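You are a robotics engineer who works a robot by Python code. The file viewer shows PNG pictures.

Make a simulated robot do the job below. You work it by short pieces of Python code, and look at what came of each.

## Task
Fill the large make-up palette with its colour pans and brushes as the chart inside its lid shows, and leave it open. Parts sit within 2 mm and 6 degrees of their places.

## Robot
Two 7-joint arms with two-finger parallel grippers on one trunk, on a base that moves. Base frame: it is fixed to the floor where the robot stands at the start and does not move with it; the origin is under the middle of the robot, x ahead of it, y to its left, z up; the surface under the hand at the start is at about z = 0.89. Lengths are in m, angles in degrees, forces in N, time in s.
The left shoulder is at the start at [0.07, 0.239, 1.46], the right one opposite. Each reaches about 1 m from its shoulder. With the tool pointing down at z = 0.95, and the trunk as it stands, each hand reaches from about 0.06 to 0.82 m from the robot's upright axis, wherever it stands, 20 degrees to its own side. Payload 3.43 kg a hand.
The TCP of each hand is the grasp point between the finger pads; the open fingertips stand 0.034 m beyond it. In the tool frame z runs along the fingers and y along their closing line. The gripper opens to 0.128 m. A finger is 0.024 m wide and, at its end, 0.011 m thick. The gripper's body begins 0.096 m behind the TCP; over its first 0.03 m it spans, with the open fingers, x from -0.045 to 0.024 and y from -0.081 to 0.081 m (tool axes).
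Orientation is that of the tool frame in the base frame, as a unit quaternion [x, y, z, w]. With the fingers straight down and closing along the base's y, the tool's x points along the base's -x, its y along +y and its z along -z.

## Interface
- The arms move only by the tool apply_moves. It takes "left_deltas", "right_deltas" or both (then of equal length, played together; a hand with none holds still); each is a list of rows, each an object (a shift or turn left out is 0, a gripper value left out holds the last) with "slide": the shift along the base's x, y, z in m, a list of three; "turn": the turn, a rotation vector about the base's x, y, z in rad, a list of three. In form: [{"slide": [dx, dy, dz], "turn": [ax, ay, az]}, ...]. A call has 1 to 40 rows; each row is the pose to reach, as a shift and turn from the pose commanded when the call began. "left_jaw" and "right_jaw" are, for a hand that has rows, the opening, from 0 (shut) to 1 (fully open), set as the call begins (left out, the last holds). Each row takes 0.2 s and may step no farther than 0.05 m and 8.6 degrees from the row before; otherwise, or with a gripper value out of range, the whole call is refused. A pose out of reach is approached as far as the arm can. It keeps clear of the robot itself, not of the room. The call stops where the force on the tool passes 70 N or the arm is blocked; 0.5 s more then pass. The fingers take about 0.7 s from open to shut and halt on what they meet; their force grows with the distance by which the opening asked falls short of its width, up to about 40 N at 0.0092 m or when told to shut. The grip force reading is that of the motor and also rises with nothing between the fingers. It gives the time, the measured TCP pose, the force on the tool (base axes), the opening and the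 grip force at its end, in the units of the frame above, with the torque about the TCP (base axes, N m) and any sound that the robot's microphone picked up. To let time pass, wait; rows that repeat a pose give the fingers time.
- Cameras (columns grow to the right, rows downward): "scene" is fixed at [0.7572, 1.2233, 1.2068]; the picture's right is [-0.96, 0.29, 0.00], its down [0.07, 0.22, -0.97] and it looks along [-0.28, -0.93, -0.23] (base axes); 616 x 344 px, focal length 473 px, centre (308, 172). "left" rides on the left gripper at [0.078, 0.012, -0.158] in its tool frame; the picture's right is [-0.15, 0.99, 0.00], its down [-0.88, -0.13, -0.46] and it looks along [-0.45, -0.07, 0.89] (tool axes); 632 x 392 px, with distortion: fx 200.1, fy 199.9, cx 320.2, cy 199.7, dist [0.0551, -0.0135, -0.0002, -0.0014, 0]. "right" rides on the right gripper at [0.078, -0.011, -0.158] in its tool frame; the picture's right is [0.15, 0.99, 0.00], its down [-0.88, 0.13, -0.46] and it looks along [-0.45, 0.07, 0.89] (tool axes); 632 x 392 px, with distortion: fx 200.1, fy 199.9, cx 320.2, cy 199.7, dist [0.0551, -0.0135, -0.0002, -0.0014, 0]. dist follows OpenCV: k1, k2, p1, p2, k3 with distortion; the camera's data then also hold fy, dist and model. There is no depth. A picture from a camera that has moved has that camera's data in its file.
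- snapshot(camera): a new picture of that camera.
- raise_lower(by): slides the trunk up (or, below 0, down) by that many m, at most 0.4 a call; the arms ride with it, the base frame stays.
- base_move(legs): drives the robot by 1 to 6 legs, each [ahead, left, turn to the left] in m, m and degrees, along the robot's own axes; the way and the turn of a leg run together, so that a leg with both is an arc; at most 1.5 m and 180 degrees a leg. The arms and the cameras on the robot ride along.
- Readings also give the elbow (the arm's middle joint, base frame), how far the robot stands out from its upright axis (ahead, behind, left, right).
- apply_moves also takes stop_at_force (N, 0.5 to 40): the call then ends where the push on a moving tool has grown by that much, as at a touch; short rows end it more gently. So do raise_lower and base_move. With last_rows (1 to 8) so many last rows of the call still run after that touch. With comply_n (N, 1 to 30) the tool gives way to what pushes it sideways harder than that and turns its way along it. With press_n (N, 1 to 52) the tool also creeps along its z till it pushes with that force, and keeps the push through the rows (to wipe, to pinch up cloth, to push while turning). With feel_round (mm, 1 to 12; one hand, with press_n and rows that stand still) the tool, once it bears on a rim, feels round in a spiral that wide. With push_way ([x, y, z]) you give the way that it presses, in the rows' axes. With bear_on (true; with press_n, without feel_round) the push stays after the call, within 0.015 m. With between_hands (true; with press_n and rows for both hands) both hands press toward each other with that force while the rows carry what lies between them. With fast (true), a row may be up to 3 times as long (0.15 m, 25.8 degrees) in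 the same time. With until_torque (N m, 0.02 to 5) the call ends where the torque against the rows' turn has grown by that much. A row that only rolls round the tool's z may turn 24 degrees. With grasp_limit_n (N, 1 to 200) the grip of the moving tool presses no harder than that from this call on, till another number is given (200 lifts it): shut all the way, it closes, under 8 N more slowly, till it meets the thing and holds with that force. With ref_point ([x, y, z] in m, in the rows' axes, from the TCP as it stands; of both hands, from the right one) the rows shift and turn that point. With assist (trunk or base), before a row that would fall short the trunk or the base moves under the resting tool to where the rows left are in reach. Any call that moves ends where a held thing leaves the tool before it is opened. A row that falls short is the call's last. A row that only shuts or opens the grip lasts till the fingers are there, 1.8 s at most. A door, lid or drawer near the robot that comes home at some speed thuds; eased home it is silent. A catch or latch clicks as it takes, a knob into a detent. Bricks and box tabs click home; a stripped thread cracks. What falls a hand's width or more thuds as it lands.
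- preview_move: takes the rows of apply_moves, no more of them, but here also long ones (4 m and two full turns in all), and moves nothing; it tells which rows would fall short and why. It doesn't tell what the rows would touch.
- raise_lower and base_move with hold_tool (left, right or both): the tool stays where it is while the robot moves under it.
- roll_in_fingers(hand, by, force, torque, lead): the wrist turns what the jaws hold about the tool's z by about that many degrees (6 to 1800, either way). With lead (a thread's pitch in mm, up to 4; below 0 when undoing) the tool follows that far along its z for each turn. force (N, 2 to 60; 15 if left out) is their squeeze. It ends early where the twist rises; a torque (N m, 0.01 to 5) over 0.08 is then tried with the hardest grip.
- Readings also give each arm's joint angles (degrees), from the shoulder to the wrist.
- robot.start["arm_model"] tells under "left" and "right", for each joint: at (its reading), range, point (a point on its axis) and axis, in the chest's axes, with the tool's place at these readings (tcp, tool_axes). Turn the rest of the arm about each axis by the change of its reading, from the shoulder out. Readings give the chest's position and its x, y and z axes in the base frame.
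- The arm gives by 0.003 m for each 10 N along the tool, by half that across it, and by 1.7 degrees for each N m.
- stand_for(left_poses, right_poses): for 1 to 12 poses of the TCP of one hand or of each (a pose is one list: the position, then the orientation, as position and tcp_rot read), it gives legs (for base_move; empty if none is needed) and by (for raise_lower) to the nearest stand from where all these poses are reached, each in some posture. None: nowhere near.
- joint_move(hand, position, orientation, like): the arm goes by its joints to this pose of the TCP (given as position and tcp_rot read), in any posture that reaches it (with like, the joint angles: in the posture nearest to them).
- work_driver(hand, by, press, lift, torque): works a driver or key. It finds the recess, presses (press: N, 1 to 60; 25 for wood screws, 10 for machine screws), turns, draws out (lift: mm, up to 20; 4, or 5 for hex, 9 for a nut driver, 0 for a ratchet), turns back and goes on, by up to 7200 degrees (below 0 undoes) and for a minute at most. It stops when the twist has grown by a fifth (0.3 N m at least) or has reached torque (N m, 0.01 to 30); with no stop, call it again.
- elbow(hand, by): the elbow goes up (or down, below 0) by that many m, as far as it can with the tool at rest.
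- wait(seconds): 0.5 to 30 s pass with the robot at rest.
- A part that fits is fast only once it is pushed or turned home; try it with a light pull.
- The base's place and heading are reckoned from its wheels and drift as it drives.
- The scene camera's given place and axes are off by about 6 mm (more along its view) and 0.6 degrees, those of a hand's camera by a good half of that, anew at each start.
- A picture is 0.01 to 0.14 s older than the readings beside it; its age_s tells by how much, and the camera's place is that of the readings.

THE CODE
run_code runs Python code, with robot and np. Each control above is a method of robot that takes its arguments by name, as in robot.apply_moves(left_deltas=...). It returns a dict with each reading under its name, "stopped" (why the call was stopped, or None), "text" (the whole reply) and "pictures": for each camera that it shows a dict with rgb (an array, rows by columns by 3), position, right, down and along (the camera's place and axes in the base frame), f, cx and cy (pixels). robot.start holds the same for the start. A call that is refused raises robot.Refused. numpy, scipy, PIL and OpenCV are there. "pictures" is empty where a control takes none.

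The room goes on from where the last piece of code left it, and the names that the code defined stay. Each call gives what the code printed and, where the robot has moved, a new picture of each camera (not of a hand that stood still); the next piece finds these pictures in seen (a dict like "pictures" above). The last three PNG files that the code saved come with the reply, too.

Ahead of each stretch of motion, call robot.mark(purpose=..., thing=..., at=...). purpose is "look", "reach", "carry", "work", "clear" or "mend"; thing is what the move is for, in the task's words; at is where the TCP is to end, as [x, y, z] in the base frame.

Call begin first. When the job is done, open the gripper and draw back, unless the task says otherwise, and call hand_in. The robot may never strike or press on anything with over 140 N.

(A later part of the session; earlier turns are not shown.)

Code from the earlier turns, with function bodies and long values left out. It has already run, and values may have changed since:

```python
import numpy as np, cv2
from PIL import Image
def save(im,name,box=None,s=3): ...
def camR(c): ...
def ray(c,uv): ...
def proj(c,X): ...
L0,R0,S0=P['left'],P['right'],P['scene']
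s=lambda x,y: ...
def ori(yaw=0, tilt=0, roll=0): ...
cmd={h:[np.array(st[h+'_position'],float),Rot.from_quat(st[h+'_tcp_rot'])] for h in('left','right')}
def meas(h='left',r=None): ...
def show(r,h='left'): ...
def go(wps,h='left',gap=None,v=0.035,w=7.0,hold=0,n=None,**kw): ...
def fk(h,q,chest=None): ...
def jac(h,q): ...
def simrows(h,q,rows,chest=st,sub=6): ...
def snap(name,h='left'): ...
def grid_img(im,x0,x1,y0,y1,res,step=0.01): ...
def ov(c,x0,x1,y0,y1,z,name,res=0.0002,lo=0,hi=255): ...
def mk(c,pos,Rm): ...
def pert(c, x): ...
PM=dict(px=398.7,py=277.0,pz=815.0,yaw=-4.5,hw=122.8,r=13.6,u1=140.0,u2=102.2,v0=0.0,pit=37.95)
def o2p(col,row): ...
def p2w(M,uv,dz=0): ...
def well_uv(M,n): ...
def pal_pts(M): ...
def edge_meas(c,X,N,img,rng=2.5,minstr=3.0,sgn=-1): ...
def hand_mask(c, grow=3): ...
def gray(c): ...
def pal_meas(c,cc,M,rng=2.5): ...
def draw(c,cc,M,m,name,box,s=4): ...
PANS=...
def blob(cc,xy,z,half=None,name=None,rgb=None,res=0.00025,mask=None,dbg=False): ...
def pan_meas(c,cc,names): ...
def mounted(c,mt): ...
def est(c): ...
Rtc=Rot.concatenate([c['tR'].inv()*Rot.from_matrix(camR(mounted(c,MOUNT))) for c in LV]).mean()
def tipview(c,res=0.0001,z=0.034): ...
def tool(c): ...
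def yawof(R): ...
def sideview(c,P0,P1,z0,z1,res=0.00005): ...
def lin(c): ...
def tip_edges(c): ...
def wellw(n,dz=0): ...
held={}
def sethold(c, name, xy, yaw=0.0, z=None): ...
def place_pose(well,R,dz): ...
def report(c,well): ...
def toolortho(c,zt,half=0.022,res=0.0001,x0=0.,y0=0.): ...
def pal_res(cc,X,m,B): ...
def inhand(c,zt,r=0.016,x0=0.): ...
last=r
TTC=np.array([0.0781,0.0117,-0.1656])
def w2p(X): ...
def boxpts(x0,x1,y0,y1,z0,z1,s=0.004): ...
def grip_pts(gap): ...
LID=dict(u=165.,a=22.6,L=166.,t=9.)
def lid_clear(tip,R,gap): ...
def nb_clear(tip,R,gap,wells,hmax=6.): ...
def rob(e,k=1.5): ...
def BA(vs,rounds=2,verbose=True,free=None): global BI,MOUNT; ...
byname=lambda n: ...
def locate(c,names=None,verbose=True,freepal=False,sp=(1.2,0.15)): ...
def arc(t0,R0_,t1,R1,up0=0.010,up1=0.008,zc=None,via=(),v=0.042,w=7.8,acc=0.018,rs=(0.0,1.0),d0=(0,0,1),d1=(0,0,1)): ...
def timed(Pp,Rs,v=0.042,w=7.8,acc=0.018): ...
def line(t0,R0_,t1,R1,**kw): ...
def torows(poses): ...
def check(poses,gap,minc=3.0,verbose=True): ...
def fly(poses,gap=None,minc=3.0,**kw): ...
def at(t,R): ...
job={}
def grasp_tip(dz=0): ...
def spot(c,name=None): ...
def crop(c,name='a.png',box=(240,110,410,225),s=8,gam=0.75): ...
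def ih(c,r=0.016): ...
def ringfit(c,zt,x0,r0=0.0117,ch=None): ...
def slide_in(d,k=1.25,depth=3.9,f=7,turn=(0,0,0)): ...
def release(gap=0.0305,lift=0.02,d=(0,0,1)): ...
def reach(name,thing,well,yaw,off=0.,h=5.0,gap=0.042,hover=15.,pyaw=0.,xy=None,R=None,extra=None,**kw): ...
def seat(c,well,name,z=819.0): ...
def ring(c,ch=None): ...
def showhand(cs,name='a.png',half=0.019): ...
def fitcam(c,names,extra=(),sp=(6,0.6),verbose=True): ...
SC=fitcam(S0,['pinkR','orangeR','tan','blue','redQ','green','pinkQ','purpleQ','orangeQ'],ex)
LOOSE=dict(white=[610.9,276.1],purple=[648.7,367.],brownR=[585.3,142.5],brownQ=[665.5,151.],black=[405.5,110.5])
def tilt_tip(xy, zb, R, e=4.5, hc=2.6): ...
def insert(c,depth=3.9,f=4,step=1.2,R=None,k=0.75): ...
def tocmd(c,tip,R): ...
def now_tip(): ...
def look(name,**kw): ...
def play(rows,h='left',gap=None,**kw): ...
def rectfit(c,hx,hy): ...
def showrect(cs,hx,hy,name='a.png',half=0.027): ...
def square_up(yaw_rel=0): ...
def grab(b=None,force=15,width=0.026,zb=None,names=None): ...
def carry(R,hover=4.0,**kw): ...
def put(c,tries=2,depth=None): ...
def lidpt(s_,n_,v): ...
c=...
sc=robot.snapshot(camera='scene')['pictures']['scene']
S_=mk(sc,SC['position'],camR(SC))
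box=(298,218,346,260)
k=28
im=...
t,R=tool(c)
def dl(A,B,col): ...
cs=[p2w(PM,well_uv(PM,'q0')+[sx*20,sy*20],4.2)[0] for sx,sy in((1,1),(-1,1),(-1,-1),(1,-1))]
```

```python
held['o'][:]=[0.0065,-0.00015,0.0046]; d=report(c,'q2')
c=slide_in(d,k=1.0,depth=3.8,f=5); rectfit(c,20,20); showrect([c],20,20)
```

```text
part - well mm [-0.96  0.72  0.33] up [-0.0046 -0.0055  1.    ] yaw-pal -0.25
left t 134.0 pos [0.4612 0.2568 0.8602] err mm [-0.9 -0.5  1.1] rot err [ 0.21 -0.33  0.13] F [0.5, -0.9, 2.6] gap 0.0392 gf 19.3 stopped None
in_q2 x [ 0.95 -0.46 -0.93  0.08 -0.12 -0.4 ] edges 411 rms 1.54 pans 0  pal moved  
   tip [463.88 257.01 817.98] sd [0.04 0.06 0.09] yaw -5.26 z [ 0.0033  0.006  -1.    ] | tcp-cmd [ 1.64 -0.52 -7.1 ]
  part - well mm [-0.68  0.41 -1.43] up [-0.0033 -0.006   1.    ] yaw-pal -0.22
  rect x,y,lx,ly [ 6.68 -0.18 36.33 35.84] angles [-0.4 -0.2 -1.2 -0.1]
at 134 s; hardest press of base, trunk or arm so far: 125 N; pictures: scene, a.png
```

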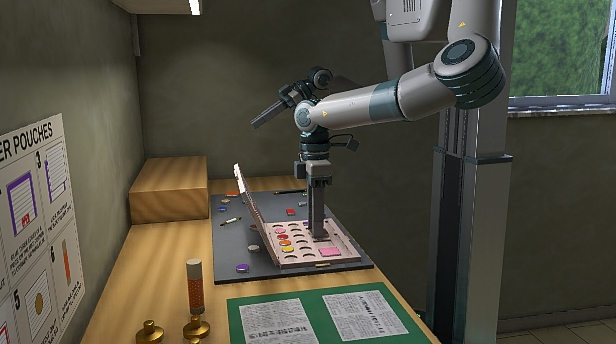

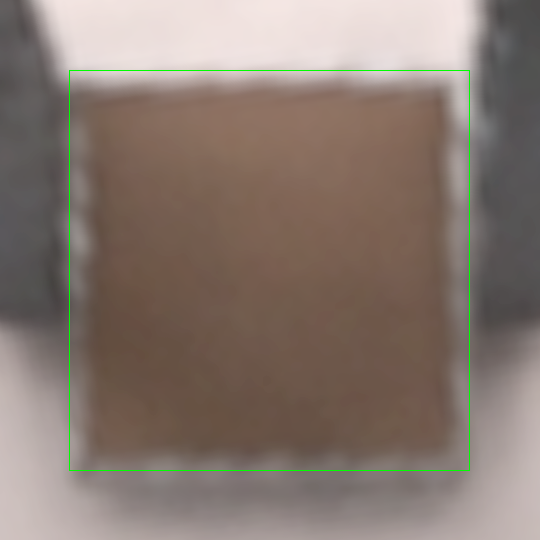

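```python
print(last['left_wrist_torque'],last.get('left_mean force'))
held['o'][:]=[0.00705,-0.00015,0.0032]; d=report(c,'q2')
e=-d[:2]*1.3e-3
r=play([{'slide':[e[0]*u,e[1]*u,-z]} for u,z in((0.5,-0.0003),(0.85,-0.0003),(1,0),(1,0.001),(1,0.0018))],stop_at_force=6)
c=look('in_q2',names=[]); job['d']=report(c,'q2'); rectfit(c,20,20)
```

```text
[0.04, 0.06, 0.02] None
  part - well mm [-1.24  0.46 -0.03] up [-0.0033 -0.006   1.    ] yaw-pal -0.22
left t 135.3 pos [0.4625 0.2566 0.8585] err mm [-1.2 -0.1  1.2] rot err [ 0.32 -0.34  0.13] F [-2.3, -0.8, 4.3] gap 0.0392 gf 19.6 stopped None
in_q2 x [ 1.41 -0.11 -0.36  0.02 -0.13 -0.34] edges 415 rms 1.24 pans 0  pal moved  
   tip [465.04 256.6  816.65] sd [0.04 0.05 0.09] yaw -5.25 z [ 0.0033  0.0062 -1.    ] | tcp-cmd [ 1.2  -0.34 -6.63]
  part - well mm [-0.07  0.05 -1.36] up [-0.0033 -0.0062  1.    ] yaw-pal -0.21
  rect x,y,lx,ly [ 7.21 -0.1  36.13 35.56] angles [-0.4  0.1 -1.1 -0.4]
at 135 s; hardest press of base, trunk or arm so far: 125 N; pictures: scene
```

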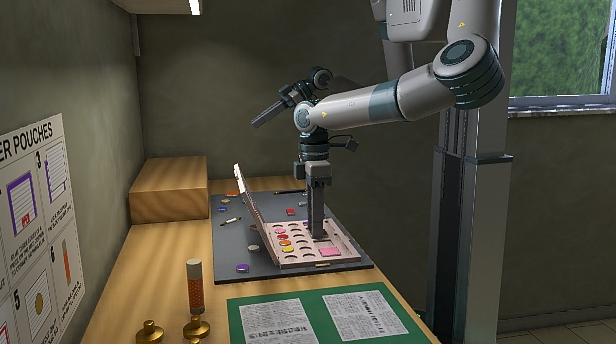

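```python
print(last['left_wrist_torque'])
r=play([{'slide':[x,-0.0001,-z]} for x,z in((-0.0005,-0.0003),(-0.0009,-0.0003),(-0.0009,0),(-0.0009,0.0002))],stop_at_force=6)
c=look('in_q2',names=[]); job['d']=report(c,'q2'); rectfit(c,20,20); print(last['left_wrist_torque']); crop(c,'b.png',(280,135,365,210),14,0.6)
```

```text
[0.02, 0.07, 0.05]
left t 136.2 pos [0.462  0.2563 0.8562] err mm [-0.8 -0.3 -0.9] rot err [ 0.33 -0.22  0.25] F [0.1, 0.0, -0.9] gap 0.0392 gf 18.9 stopped None
in_q2 x [ 0.75  0.04 -0.81 -0.07 -0.07 -0.31] edges 412 rms 1.4 pans 0  pal moved  
   tip [464.56 256.66 814.36] sd [0.04 0.05 0.09] yaw -5.23 z [ 0.0026  0.0056 -1.    ] | tcp-cmd [ 1.64 -0.16 -8.72]
  part - well mm [-0.56  0.1  -3.65] up [-0.0026 -0.0056  1.    ] yaw-pal -0.19
  rect x,y,lx,ly [ 7.21 -0.11 36.11 35.63] angles [-0.5 -0.1 -1.1 -0.1]
[-0.01, 0.06, 0.04]
at 136 s; hardest press of base, trunk or arm so far: 125 N; pictures: scene, b.png
```

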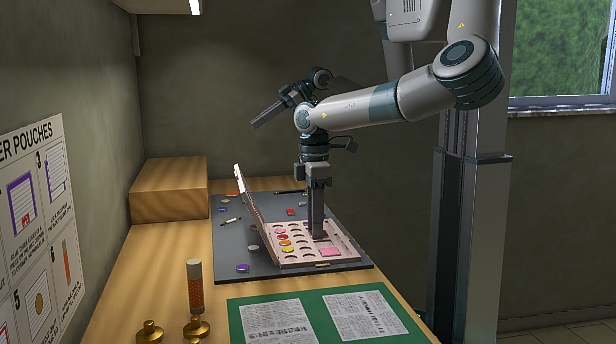

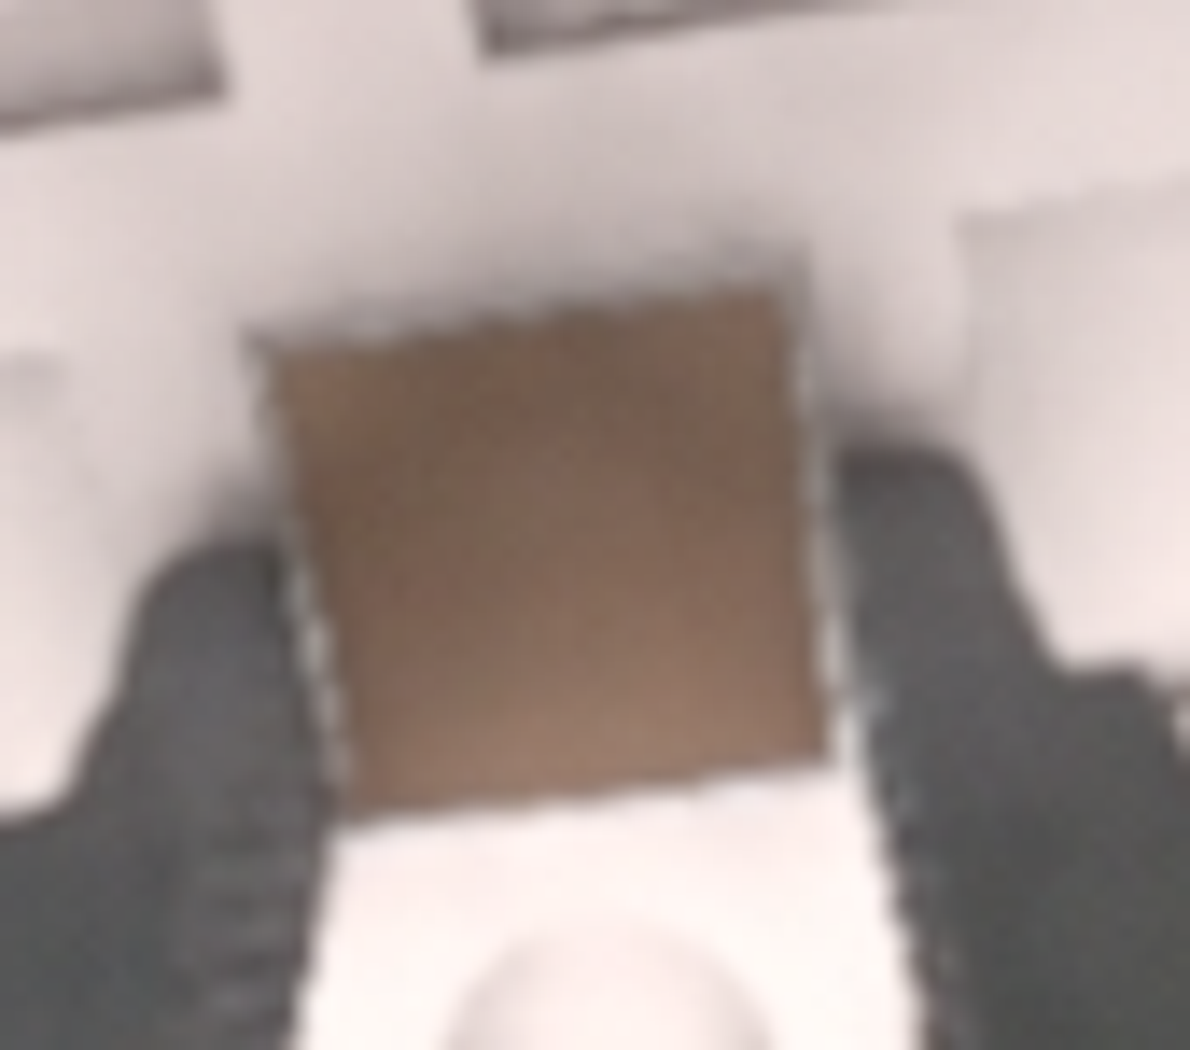

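```python
print(PM['px'],PM['py'],PM['yaw']); locate(c,freepal=True); print(PM['px'],PM['py'],PM['yaw'])
release(gap=0.046,lift=0.018)
c=reach('redQ','red oblong colour pan','q3',-5.0,off=0,h=3.2,gap=0.054,pyaw=85,zc=0.84)
b=spot(c); crop(c)
for w_,n_ in(('q0','pinkQ'),('q4','purpleQ'),('q2','brownQ')): seat(c,w_,n_)
```

```text
401.7188477275084 278.1011831383433 -5.041750307840954
in_q2 x [ 0.77 -0.96 -0.78 -0.06 -0.06  0.05] edges 412 rms 1.4 pans 3 0.15 pal moved [-0.07 -0.85  0.36] 
   tip [464.62 256.2  814.36] sd [0.3  0.26 0.09] yaw -4.87 z [ 0.0023  0.0058 -1.    ] | tcp-cmd [ 1.71 -0.63 -8.72]
401.65287828736 277.25614621297615 -4.684303240161462
left t 138.1 pos [0.4625 0.2557 0.8746] err mm [-0.3 -0.9 -0.5] rot err [ 0.21 -0.22  0.13] F [-0.6, -0.3, 0.6] gap 0.0459 gf 0.1 stopped None
rows 8 lid min 75.1 at 4 end 85.1 | every row is in reach | q end [ 37.  20. -74.  95.  41. -88.  63.] elbow z min 1.136 y 0.36 0.52
left t 140.3 pos [0.47   0.0535 0.8644] err mm [-0.6 -2.   0.2] rot err [ 0.53 -0.34 -0.03] F [0.6, -0.1, -0.1] gap 0.0542 gf 0.0 stopped None
over_redQ x [-0.92 -0.23 -0.07 -0.05 -0.05  0.08] edges 431 rms 1.05 pans 2 0.13 pal moved [-0.19  0.77  0.02] 
   tip [472.03  54.56 823.6 ] sd [0.15 0.16 0.14] yaw -4.91 z [-0.0002  0.0043 -1.    ] | tcp-cmd [ 1.47 -1.1  -6.62]
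redQ seen at [472.46  55.03] map [472.28  54.88] area 664 a2 85.16 a4 40.66
q0 pinkQ not seen
q4 purpleQ off [-0.1  -0.03] slope [0.28 0.53] area 633 a -0.1 45.3
q2 brownQ not seen
at 140 s; hardest press of base, trunk or arm so far: 125 N; pictures: scene, left, a.png
```

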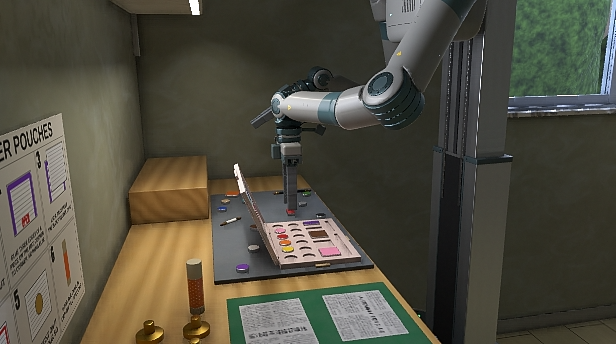

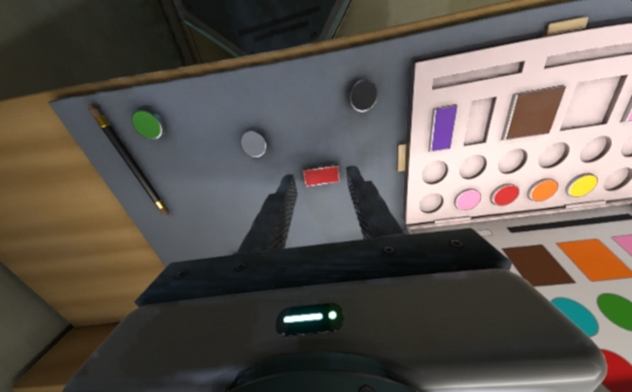

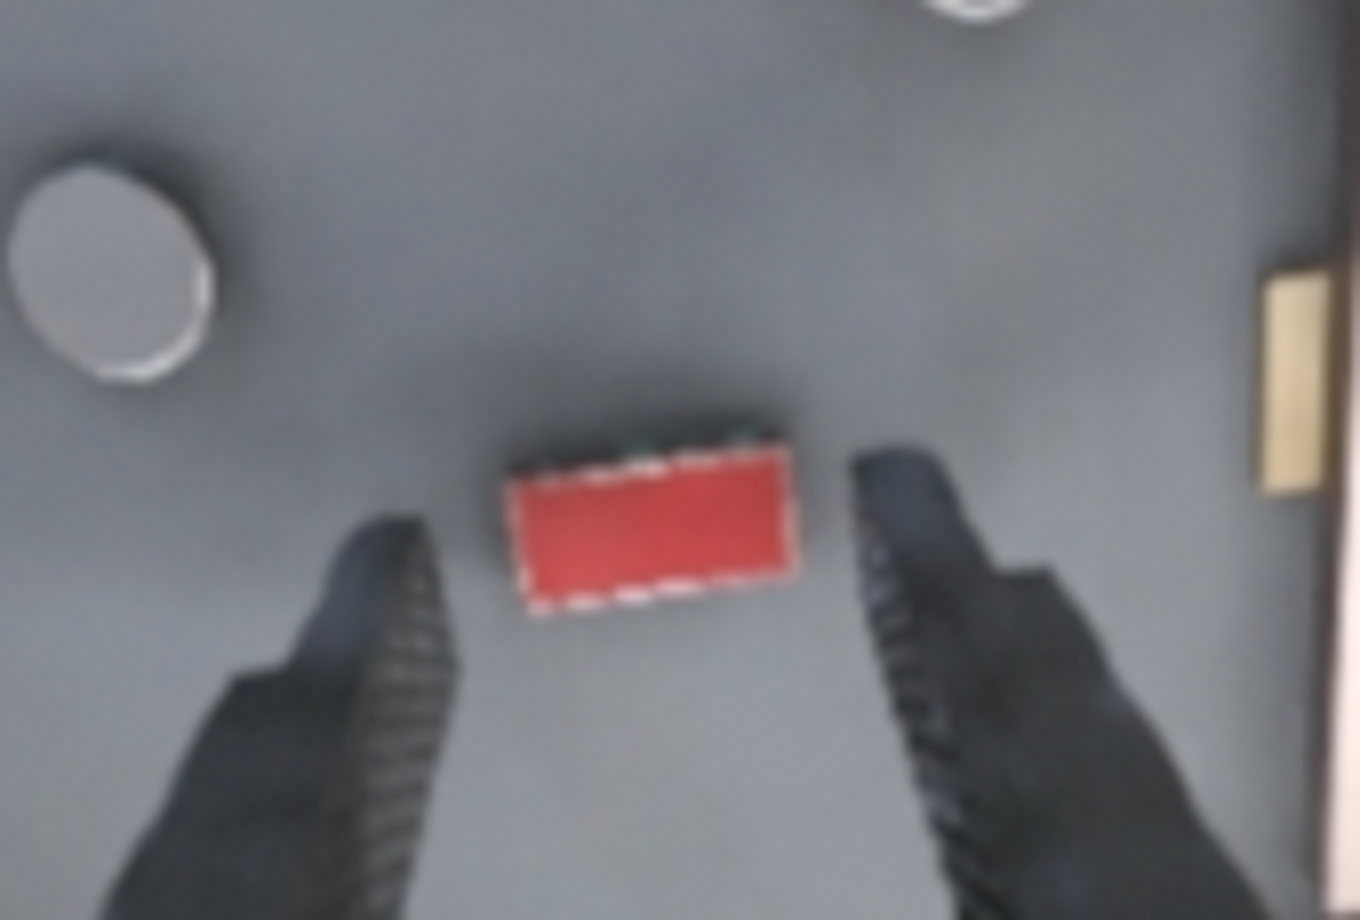

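```python
job['R']=ori(b['a2']-90)
g=grab(b,force=20,width=0.040); square_up(90); r1=rectfit(g,10,20)
c=carry(ori(PM['yaw']-90),zc=0.838,up1=0.008); r2=rectfit(c,10,20); showrect([g,c],10,20)
```

```text
rows 3 lid min 83.4 at 2 end 83.4 | every row is in reach | q end [ 36.  20. -74.  93.  40. -86.  62.] elbow z min 1.132 y 0.35 0.36
left t 141.2 pos [0.4709 0.0562 0.8469] err mm [-0.1  0.1 -0.2] rot err [ 0.02  0.04 -0.06] F [0.2, 0.0, 0.7] gap 0.0542 gf 0.2 stopped None
left t 142.5 pos [0.4702 0.0547 0.8463] err mm [-0.8 -1.4 -0.8] rot err [-0.11 -0.3   0.29] F [0.2, 0.1, -0.7] gap 0.0389 gf 19.8 stopped None
grip_redQ x [ 0.12 -0.49  0.36 -0.04 -0.07  0.05] edges 359 rms 1.1 pans 1 0.13 pal moved  
   tip [472.89  55.52 805.91] sd [0.05 0.05 0.1 ] yaw -4.6 z [ 0.0009 -0.0063 -1.    ] | tcp-cmd [ 1.86 -0.39 -7.21]
held [ 0.39 -0.51  2.61]
  rect x,y,lx,ly [ 1.58 -0.26 15.67 35.83] angles [-1.1 -0.3 -3.1 -5.8]
rows 15 lid min 65.0 at 7 end 73.2 | every row is in reach | q end [ 49.  42. -93. 104.  51. -69. -24.] elbow z min 1.134 y 0.36 0.5
left t 146.0 pos [0.4527 0.2134 0.8627] err mm [ 0.1 -0.1  0.1] rot err [-0.31 -0.03  0.4 ] F [-0.3, 0.5, -0.3] gap 0.0389 gf 19.0 stopped None
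hover_q3 x [ 2.31  2.33  0.25  0.11 -0.16  0.05] edges 300 rms 1.04 pans 0  pal moved  
   tip [455.68 213.76 820.58] sd [0.05 0.04 0.17] yaw -94.27 z [-0.0017 -0.0055 -1.    ] | tcp-cmd [ 3.09  0.45 -8.03]
  part - well mm [1.16 0.64 3.18] up [0.0017 0.0055 1.    ] yaw-pal 0.4
  rect x,y,lx,ly [ 1.28 -0.94 16.85 37.62] angles [ 0.3 -1.7  0.2  1.6]
at 146 s; hardest press of base, trunk or arm so far: 125 N; pictures: scene, left, a.png
```

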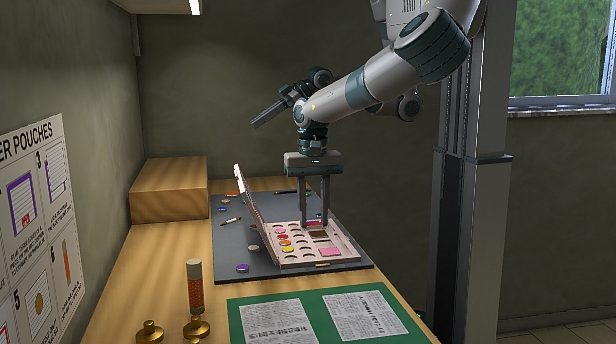

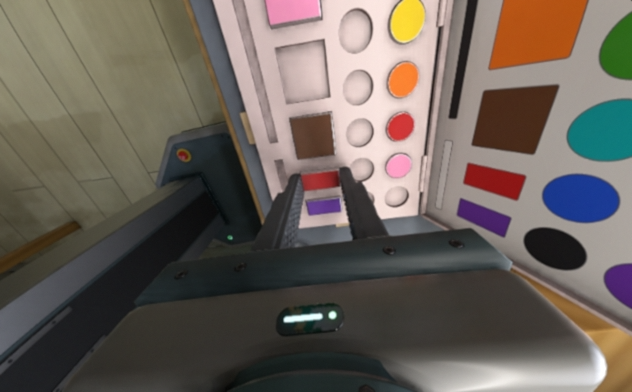

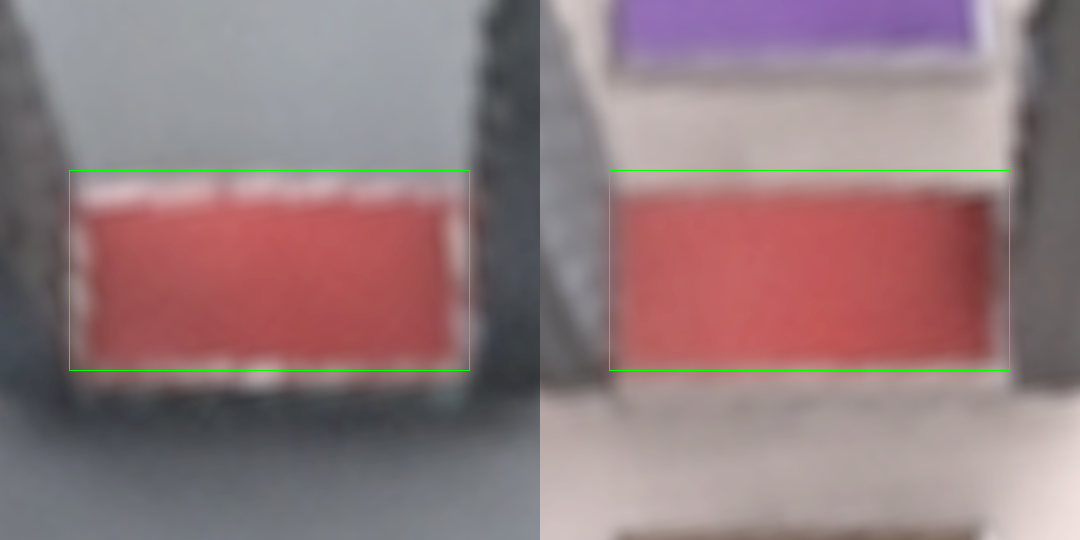

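```python
held['o'][:2]=[0.001,-0.0003]; report(c,'q3'); job['Rp']=ori(PM['yaw']-90.15)
c=put(c); rectfit(c,10,20); crop(c)
```

```text
part - well mm [1.06 1.26 3.18] up [0.0017 0.0055 1.    ] yaw-pal 0.4
left t 147.5 pos [0.4514 0.2124 0.857 ] err mm [-0.4  0.  -0.1] rot err [-0.37  0.15  0.15] F [-0.2, -1.0, 0.4] gap 0.0389 gf 19.7 stopped None
in_q3 x [ 3.14  1.35 -0.77  0.15 -0.15  0.16] edges 302 rms 1.13 pans 0  pal moved  
   tip [453.97 212.33 815.25] sd [0.04 0.03 0.17] yaw -94.71 z [-0.0029 -0.0064 -1.    ] | tcp-cmd [ 2.29  0.19 -7.86]
  part - well mm [-0.64 -0.18 -2.15] up [0.0029 0.0064 1.    ] yaw-pal -0.04
  rect x,y,lx,ly [ 1.3  -0.86 16.78 37.69] angles [ 0.3 -1.7  0.2  1.1]
at 148 s; hardest press of base, trunk or arm so far: 125 N; pictures: scene, left, a.png
```

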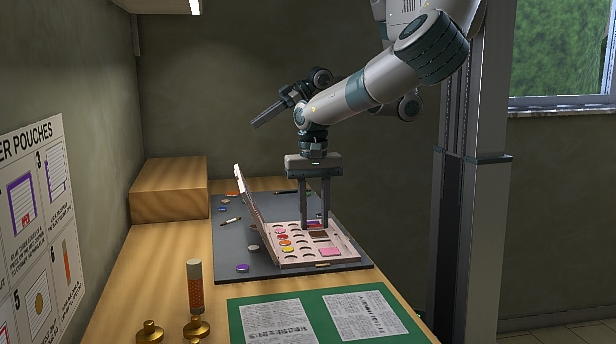

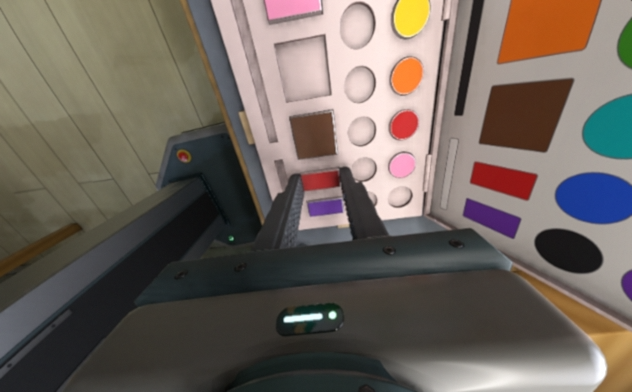

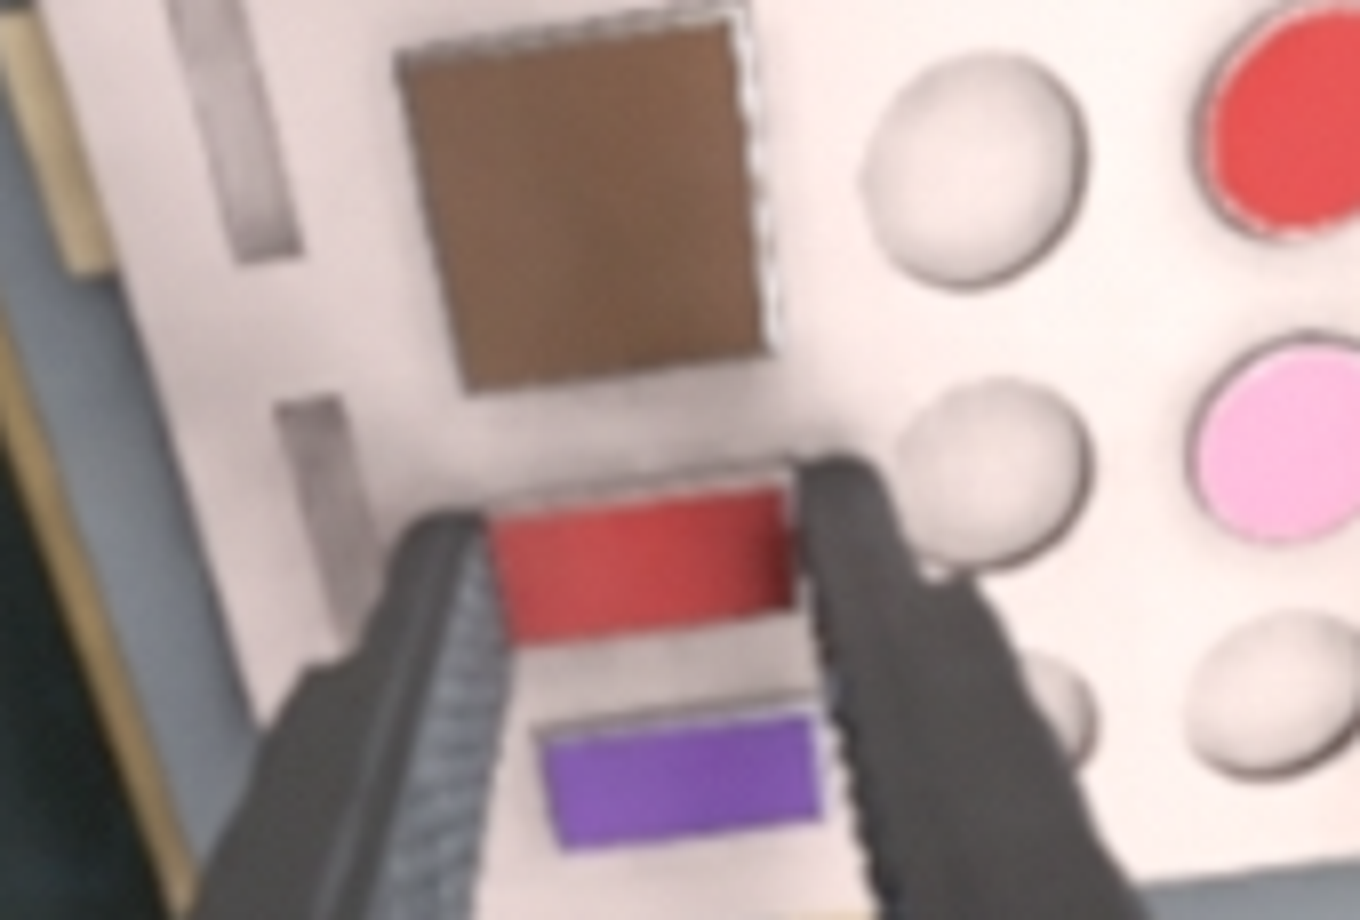

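```python
release(gap=0.046,lift=0.018)
c=reach('orangeQ','orange square colour pan','q1',-113.0,off=0,h=3.2,gap=0.054,pyaw=-23,zc=0.842,via=[(0.47,0.12,0.842),(0.55,-0.08,0.842),(0.597,-0.168,0.84)])
b=spot(c); crop(c)
for w_,n_ in(('q0','pinkQ'),('q4','purpleQ'),('q3','redQ')): seat(c,w_,n_)
```

```text
left t 149.5 pos [0.4519 0.2125 0.8755] err mm [0.1 0.1 0.4] rot err [-0.45  0.24  0.15] F [0.2, 0.1, 1.4] gap 0.0461 gf 0.1 stopped None
rows 13 lid min 51.5 at 3 end 214.7 | every row is in reach | q end [ 55. -20. -90.  29.  64. -68. -59.] elbow z min 1.214 y 0.06 0.49
left t 153.6 pos [ 0.5962 -0.1695  0.8628] err mm [ 0.2  0.8 -0.6] rot err [-0.1   0.03  0.29] F [0.2, 0.0, 0.7] gap 0.0538 gf 0.1 stopped None
over_orangeQ x [ 3.66  1.57  2.25  0.   -0.25 -0.17] edges 0 rms None pans 4 0.29 pal moved [0. 0. 0.] 
   tip [ 599.63 -170.71  822.67] sd [0.14 0.09 0.42] yaw -113.0 z [-0.0005 -0.002  -1.    ] | tcp-cmd [ 3.63 -0.38 -6.69]
orangeQ seen at [ 597.94 -169.43] map [ 598.31 -170.07] area 1474 a2 -54.1 a4 -22.7
q0 pinkQ not seen
q4 purpleQ not seen
q3 redQ not seen
at 154 s; hardest press of base, trunk or arm so far: 125 N; pictures: scene, left, a.png
```

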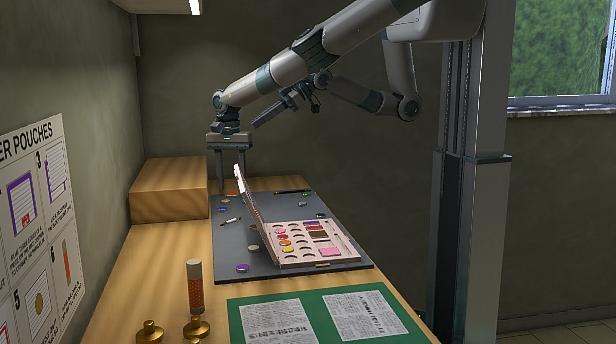

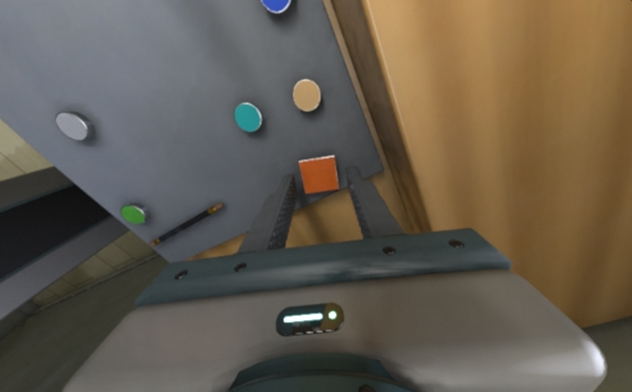

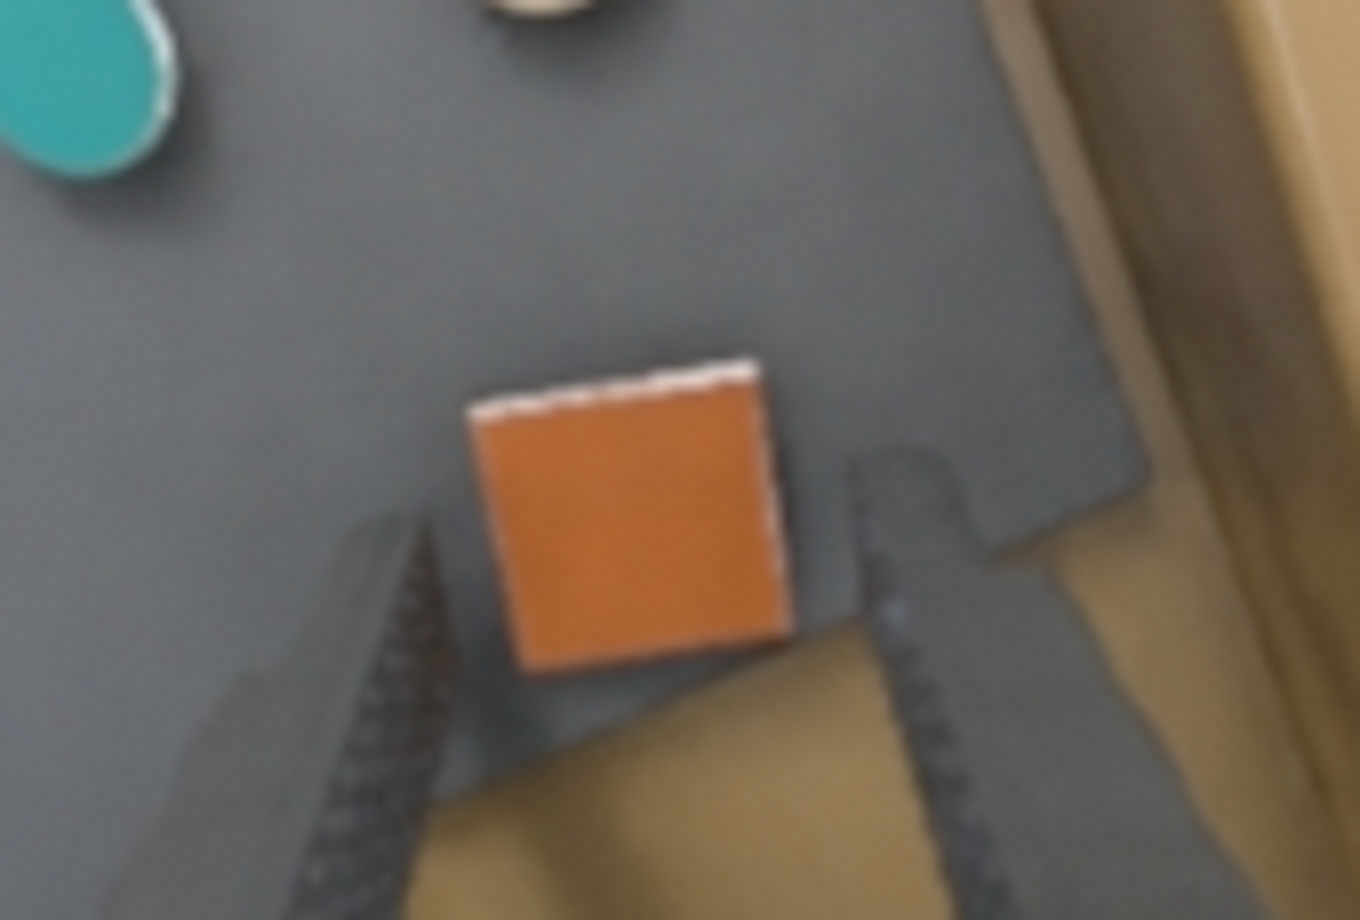

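```python
job['R']=ori(b['a4']-90); job['h']=3.0
g=grab(b,force=22,width=0.040); square_up(); r1=rectfit(g,20,20)
c=carry(ori(PM['yaw']-90),up1=0.008,via=[(0.595,-0.165,0.838),(0.54,-0.06,0.84),(0.47,0.13,0.84),(0.463,0.305,0.84)],v=0.04); r2=rectfit(c,20,20); showrect([g,c],20,20)
```

```text
rows 3 lid min 211.3 at 2 end 211.3 | left hand would fall short: row 2, 3 (row 2: the arm would meet the robot's body; short by 0.003 m and 0.0 degrees; the last pose is in reach with the trunk moved by -0.15 m; with assist the robot looks for a place from which the rows are in reach) | q end [ 54. -22. -90.  24.  63. -66. -61.] elbow z min 1.236 y 0.05 0.06
Traceback (most recent call last):
  File "code72", line 3, in <module>
    g=grab(b,force=22,width=0.040); square_up(); r1=rectfit(g,20,20)
  File "code56", line 4, in grab
    t0,R0_=now_tip(); fly(line(t0,R0_,grasp_tip(),job['R'],acc=0.012))
                      ~~~^^^^^^^^^^^^^^^^^^^^^^^^^^^^^^^^^^^^^^^^^^^^^
  File "code38", line 44, in fly
    if not ok: raise RuntimeError('path not clear')
               ^^^^^^^^^^^^^^^^^^^^^^^^^^^^^^^^^^^^
RuntimeError: path not clear
at 154 s; hardest press of base, trunk or arm so far: 125 N; pictures: scene
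```

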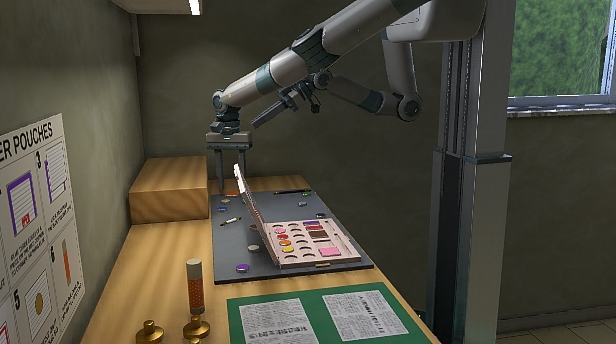

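```python
robot.mark(purpose='reach',thing='orange square colour pan',at=at(grasp_tip(),job['R']))
r=robot.raise_lower(by=-0.12,hold_tool='left'); last=r; print(r['text'])
cmd['right']=list(meas('right'))
c=look('over_orangeQ2'); b=spot(c)
```

```text
time: 156.1
left_position: [0.5951, -0.17, 0.862]
left_tcp_rot: [0.833, 0.553, -0.003, 0.0]
left_force: [-0.5, 0.0, 0.3]
left_wrist_torque: [-0.02, -0.01, 0.01]
left_finger_gap: 0.0538
left_finger_force: 0.1
left_joint angles: [64.4, -10.5, -88.4, 56.5, 65.6, -81.4, -44.5]
left_elbow: [0.4431, 0.1275, 1.1605]
right_position: [0.4748, -0.2843, 0.9068]
right_tcp_rot: [-0.028, 0.878, -0.047, 0.476]
right_force: [0.4, -0.6, 0.9]
right_wrist_torque: [-0.01, 0.01, 0.0]
right_finger_gap: 0.0062
right_finger_force: 0.1
right_joint angles: [-20.1, 6.2, 1.6, 133.7, -0.5, -56.7, 0.5]
right_elbow: [-0.0449, -0.2865, 0.9325]
trunk travel left (down, up): [-0.822, 0.118]
robot x, y, heading: [-0.0035, 0.0003, 0.2]
stands out: [0.665, 0.299, 0.308, 0.348]
chest position: [0.0025, -0.0028, 1.3414]
chest axes: [[1.0, 0.0016, -0.0027], [-0.0016, 1.0, 0.0013], [0.0027, -0.0013, 1.0]]
hardest press of base, trunk or arm so far: 125 N
stops so far: 2
over_orangeQ2 x [ 4.1   1.38  2.18 -0.01 -0.28 -0.14] edges 0 rms None pans 4 0.27 pal moved  
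   tip [ 599.12 -170.46  822.01] sd [0.14 0.09 0.41] yaw -112.95 z [-0.0006 -0.0036 -1.    ] | tcp-cmd [ 3.13 -0.08 -7.35]
orangeQ seen at [ 597.95 -169.46] map [ 597.94 -169.43] area 1480 a2 -36.99 a4 -22.72
at 156 s; hardest press of base, trunk or arm so far: 125 N; pictures: scene, right
```

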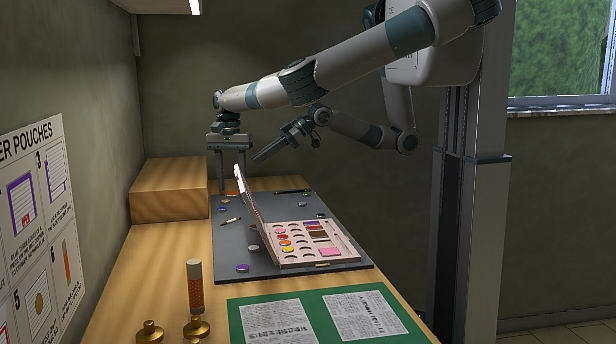

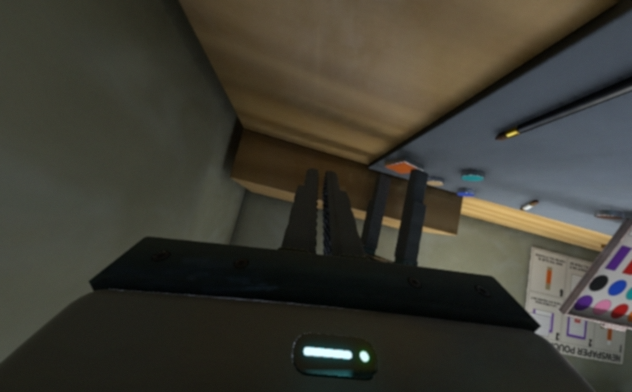

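```python
g=grab(b,force=22,width=0.040); square_up(); r1=rectfit(g,20,20)
c=carry(ori(PM['yaw']-90),up1=0.008,via=[(0.595,-0.165,0.838),(0.54,-0.06,0.84),(0.47,0.13,0.84),(0.463,0.305,0.84)],v=0.04); r2=rectfit(c,20,20); showrect([g,c],20,20)
```

```text
rows 3 lid min 211.3 at 2 end 211.3 | every row is in reach | q end [ 63. -11. -89.  55.  65. -80. -45.] elbow z min 1.157 y 0.12 0.13
left t 157.7 pos [ 0.5943 -0.1684  0.845 ] err mm [-0.5  1.  -2.7] rot err [-0.16  0.04  0.17] F [0.1, 0.3, -0.4] gap 0.0538 gf 0.0 stopped None
left t 159.0 pos [ 0.5945 -0.1682  0.8454] err mm [-0.3  1.2 -2.3] rot err [-0.09 -0.05  0.01] F [0.6, -0.9, 0.0] gap 0.0393 gf 19.7 stopped None
grip_orangeQ x [ 4.69  1.11  0.36  0.05 -0.08 -0.1 ] edges 0 rms None pans 3 0.11 pal moved  
   tip [ 597.89 -169.42  805.33] sd [0.14 0.09 0.48] yaw -112.96 z [-0.0001 -0.     -1.    ] | tcp-cmd [ 3.07 -0.04 -8.33]
held [-0.01  0.07  2.03]
  rect x,y,lx,ly [-1.4  -0.68 38.51 37.59] angles [ 0.4  0.1 -1.6  0.2]
rows 16 lid min 52.7 at 9 end 73.0 | every row is in reach | q end [ 56.  58. -88. 117.  61. -75. -32.] elbow z min 1.148 y 0.13 0.58
left t 163.4 pos [0.4604 0.3105 0.8629] err mm [ 1.1  1.3 -0.2] rot err [-0.19 -0.14  0.14] F [0.2, -0.5, 0.5] gap 0.0393 gf 19.7 stopped None
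hover_q1 x [ 2.45  1.9   0.97  0.06 -0.01  0.06] edges 210 rms 1.21 pans 0  pal moved  
   tip [463.03 310.13 821.6 ] sd [0.06 0.05 0.22] yaw -94.48 z [-0.0007 -0.0008 -1.    ] | tcp-cmd [ 3.78  0.93 -7.53]
  part - well mm [0.68 0.93 4.79] up [0.0007 0.0008 1.    ] yaw-pal -89.81
  rect x,y,lx,ly [ 0.08 -1.04 37.71 38.14] angles [ 1.  -2.2 -0.4  2.1]
at 163 s; hardest press of base, trunk or arm so far: 125 N; pictures: scene, left, a.png
```

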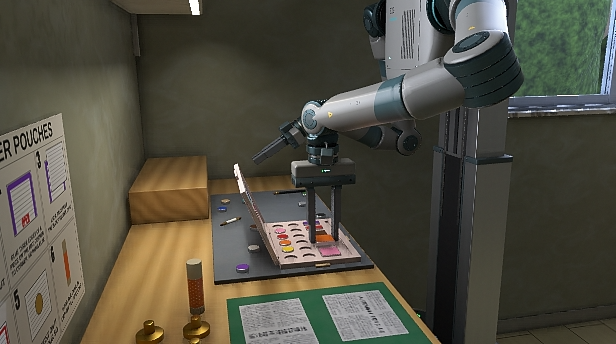

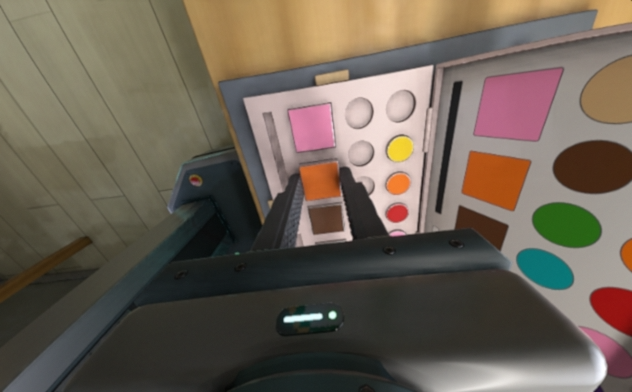

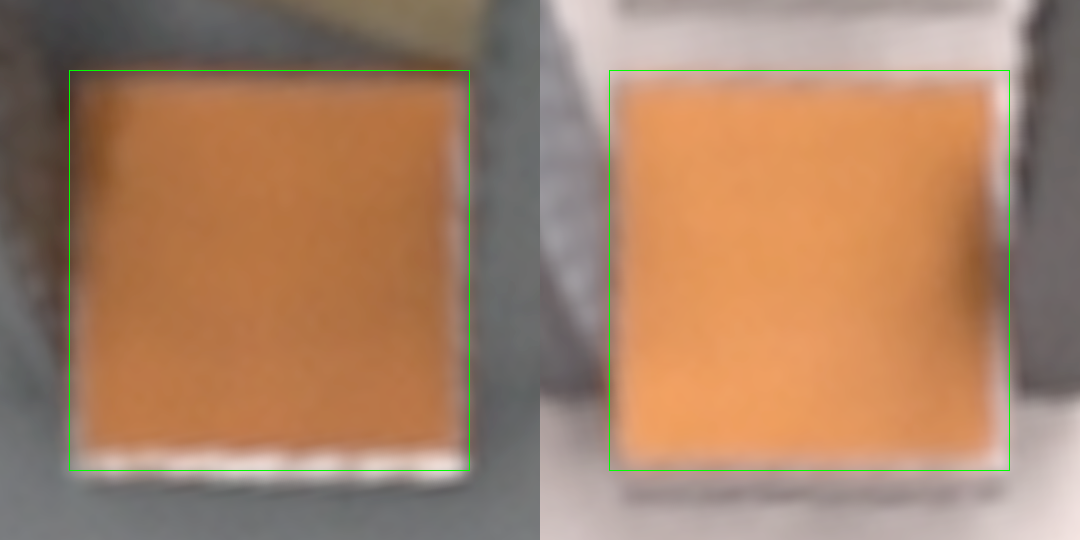

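```python
held['o'][:2]=[-0.0002,-0.0003]; report(c,'q1')
c=insert(c,depth=2.1); rectfit(c,20,20); crop(c)
```

```text
part - well mm [0.52 0.76 4.79] up [0.0007 0.0008 1.    ] yaw-pal -89.81
left t 165.0 pos [0.4588 0.3089 0.8568] err mm [-0.1  0.3  0.6] rot err [-0.2  -0.13  0.18] F [-0.9, -0.3, 0.4] gap 0.0393 gf 19.3 stopped None
in_q1 x [ 2.98  1.84 -0.22  0.11 -0.03  0.16] edges 211 rms 1.18 pans 0  pal moved  
   tip [462.37 308.74 815.11] sd [0.05 0.05 0.22] yaw -94.49 z [-0.0016 -0.0004 -1.    ] | tcp-cmd [ 3.55  0.13 -7.14]
  part - well mm [-0.15 -0.63 -1.7 ] up [0.0016 0.0004 1.    ] yaw-pal -89.82
  rect x,y,lx,ly [ 0.09 -1.13 37.6  38.27] angles [ 0.6 -1.9 -0.3  1.5]
at 165 s; hardest press of base, trunk or arm so far: 125 N; pictures: scene, left, a.png
```

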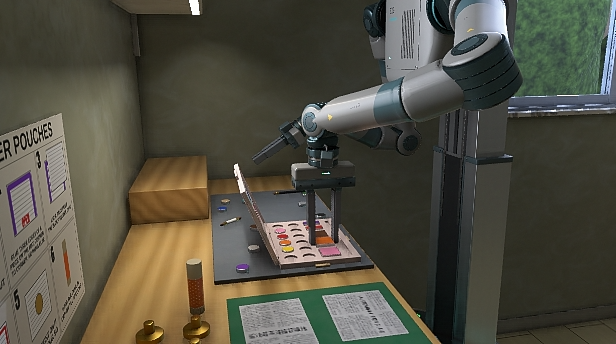

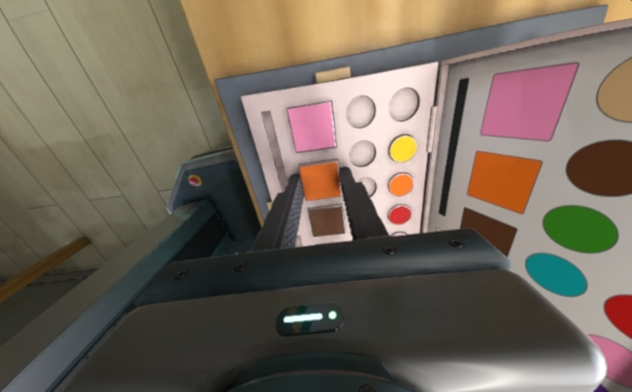

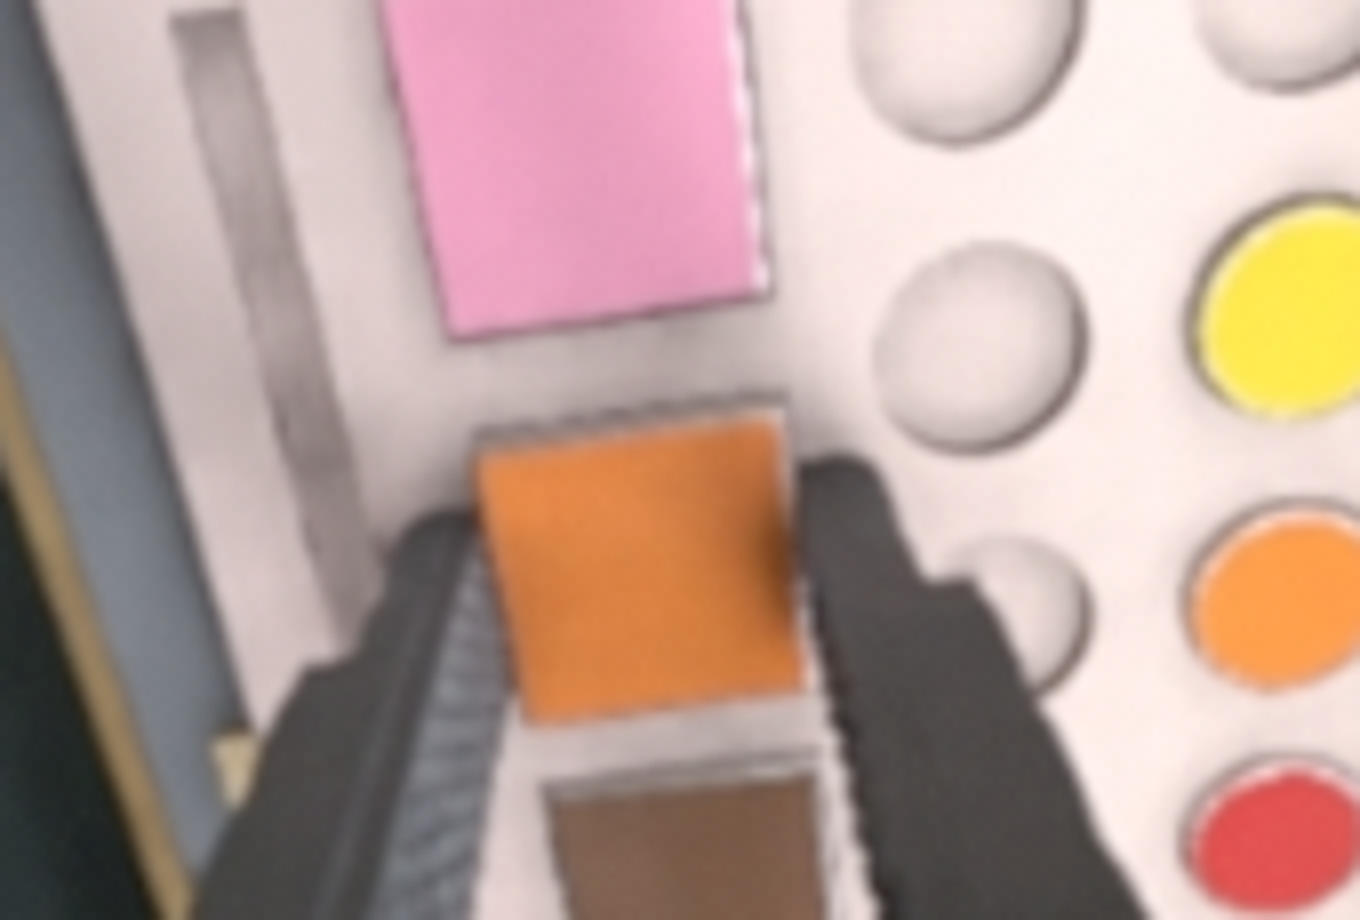

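```python
ct=mk(L0,TTC,Rtc.as_matrix())
for uv in((167,262),(472,229)):
    d=ray(ct,uv)[0]; print('rail corner',np.round((TTC+d*(-0.096-TTC[2])/d[2])*1e3,1))
for uv in((136,302),(511,263),(150,304),(505,270),(600,360),(66,385)):
    d=ray(ct,uv)[0]; print('at x=24',uv,np.round((TTC+d*(0.024-TTC[0])/d[0])*1e3,1))
cb=byname('over_brownQ'); e_=est(cb); Pk=dict(PM); PM.update(cb['PM'])
for nm,uv in(('front',(488/2-.25,428/2-.25)),('back',(506/2-.25,457/2-.25)),('low front',(575/2-.25,101/2-.25))):
    d=ray(e_,uv)[0]; a,b_=w2p(e_['position'])[0],w2p(e_['position']+d*0.1)[0]
    print(nm,[np.round(a+(b_-a)*(v-a[1])/(b_[1]-a[1]),1) for v in(-122,)],'at h=153',np.round(a+(b_-a)*(153-a[2])/(b_[2]-a[2]),1))
PM.update(Pk)
save(S0['rgb'],'a.png',(222,155,262,215),18)
for nm,uv in dict(a=s(388,292),b=s(358,303),c=s(335,97),d=s(305,102)).items():
    d=ray(SC,uv)[0]; a,b_=w2p(SC['position'])[0],w2p(SC['position']+d)[0]; v=122 if nm in 'ab' else -122
    print(nm,np.round(a+(b_-a)*(v-a[1])/(b_[1]-a[1]),1))
```

```text
rail corner [ 21.2 -66.9 -96. ]
rail corner [ 19.9  66.1 -96. ]
at x=24 (136, 302) [  24.   -60.2 -118.4]
at x=24 (511, 263) [  24.    62.1 -118.3]
at x=24 (150, 304) [  24.   -54.1 -119.9]
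at x=24 (505, 270) [  24.    58.7 -120.7]
at x=24 (600, 360) [  24.    58.7 -143.5]
at x=24 (66, 385) [  24.   -58.9 -140.7]
front [array([ 231.8, -122. ,  152.4])] at h=153 [ 231.5 -121.7  153. ]
back [array([ 239.9, -122. ,  148.9])] at h=153 [ 237.1 -120.1  153. ]
low front [array([ 167.2, -122. ,   -1.1])] at h=153 [ 191.7 -102.3  153. ]
a [228.  122.  153.5]
b [236.1 122.  151. ]
c [ 227.8 -122.   154.5]
d [ 237.9 -122.   153.3]
at 165 s; hardest press of base, trunk or arm so far: 125 N; pictures: a.png
```

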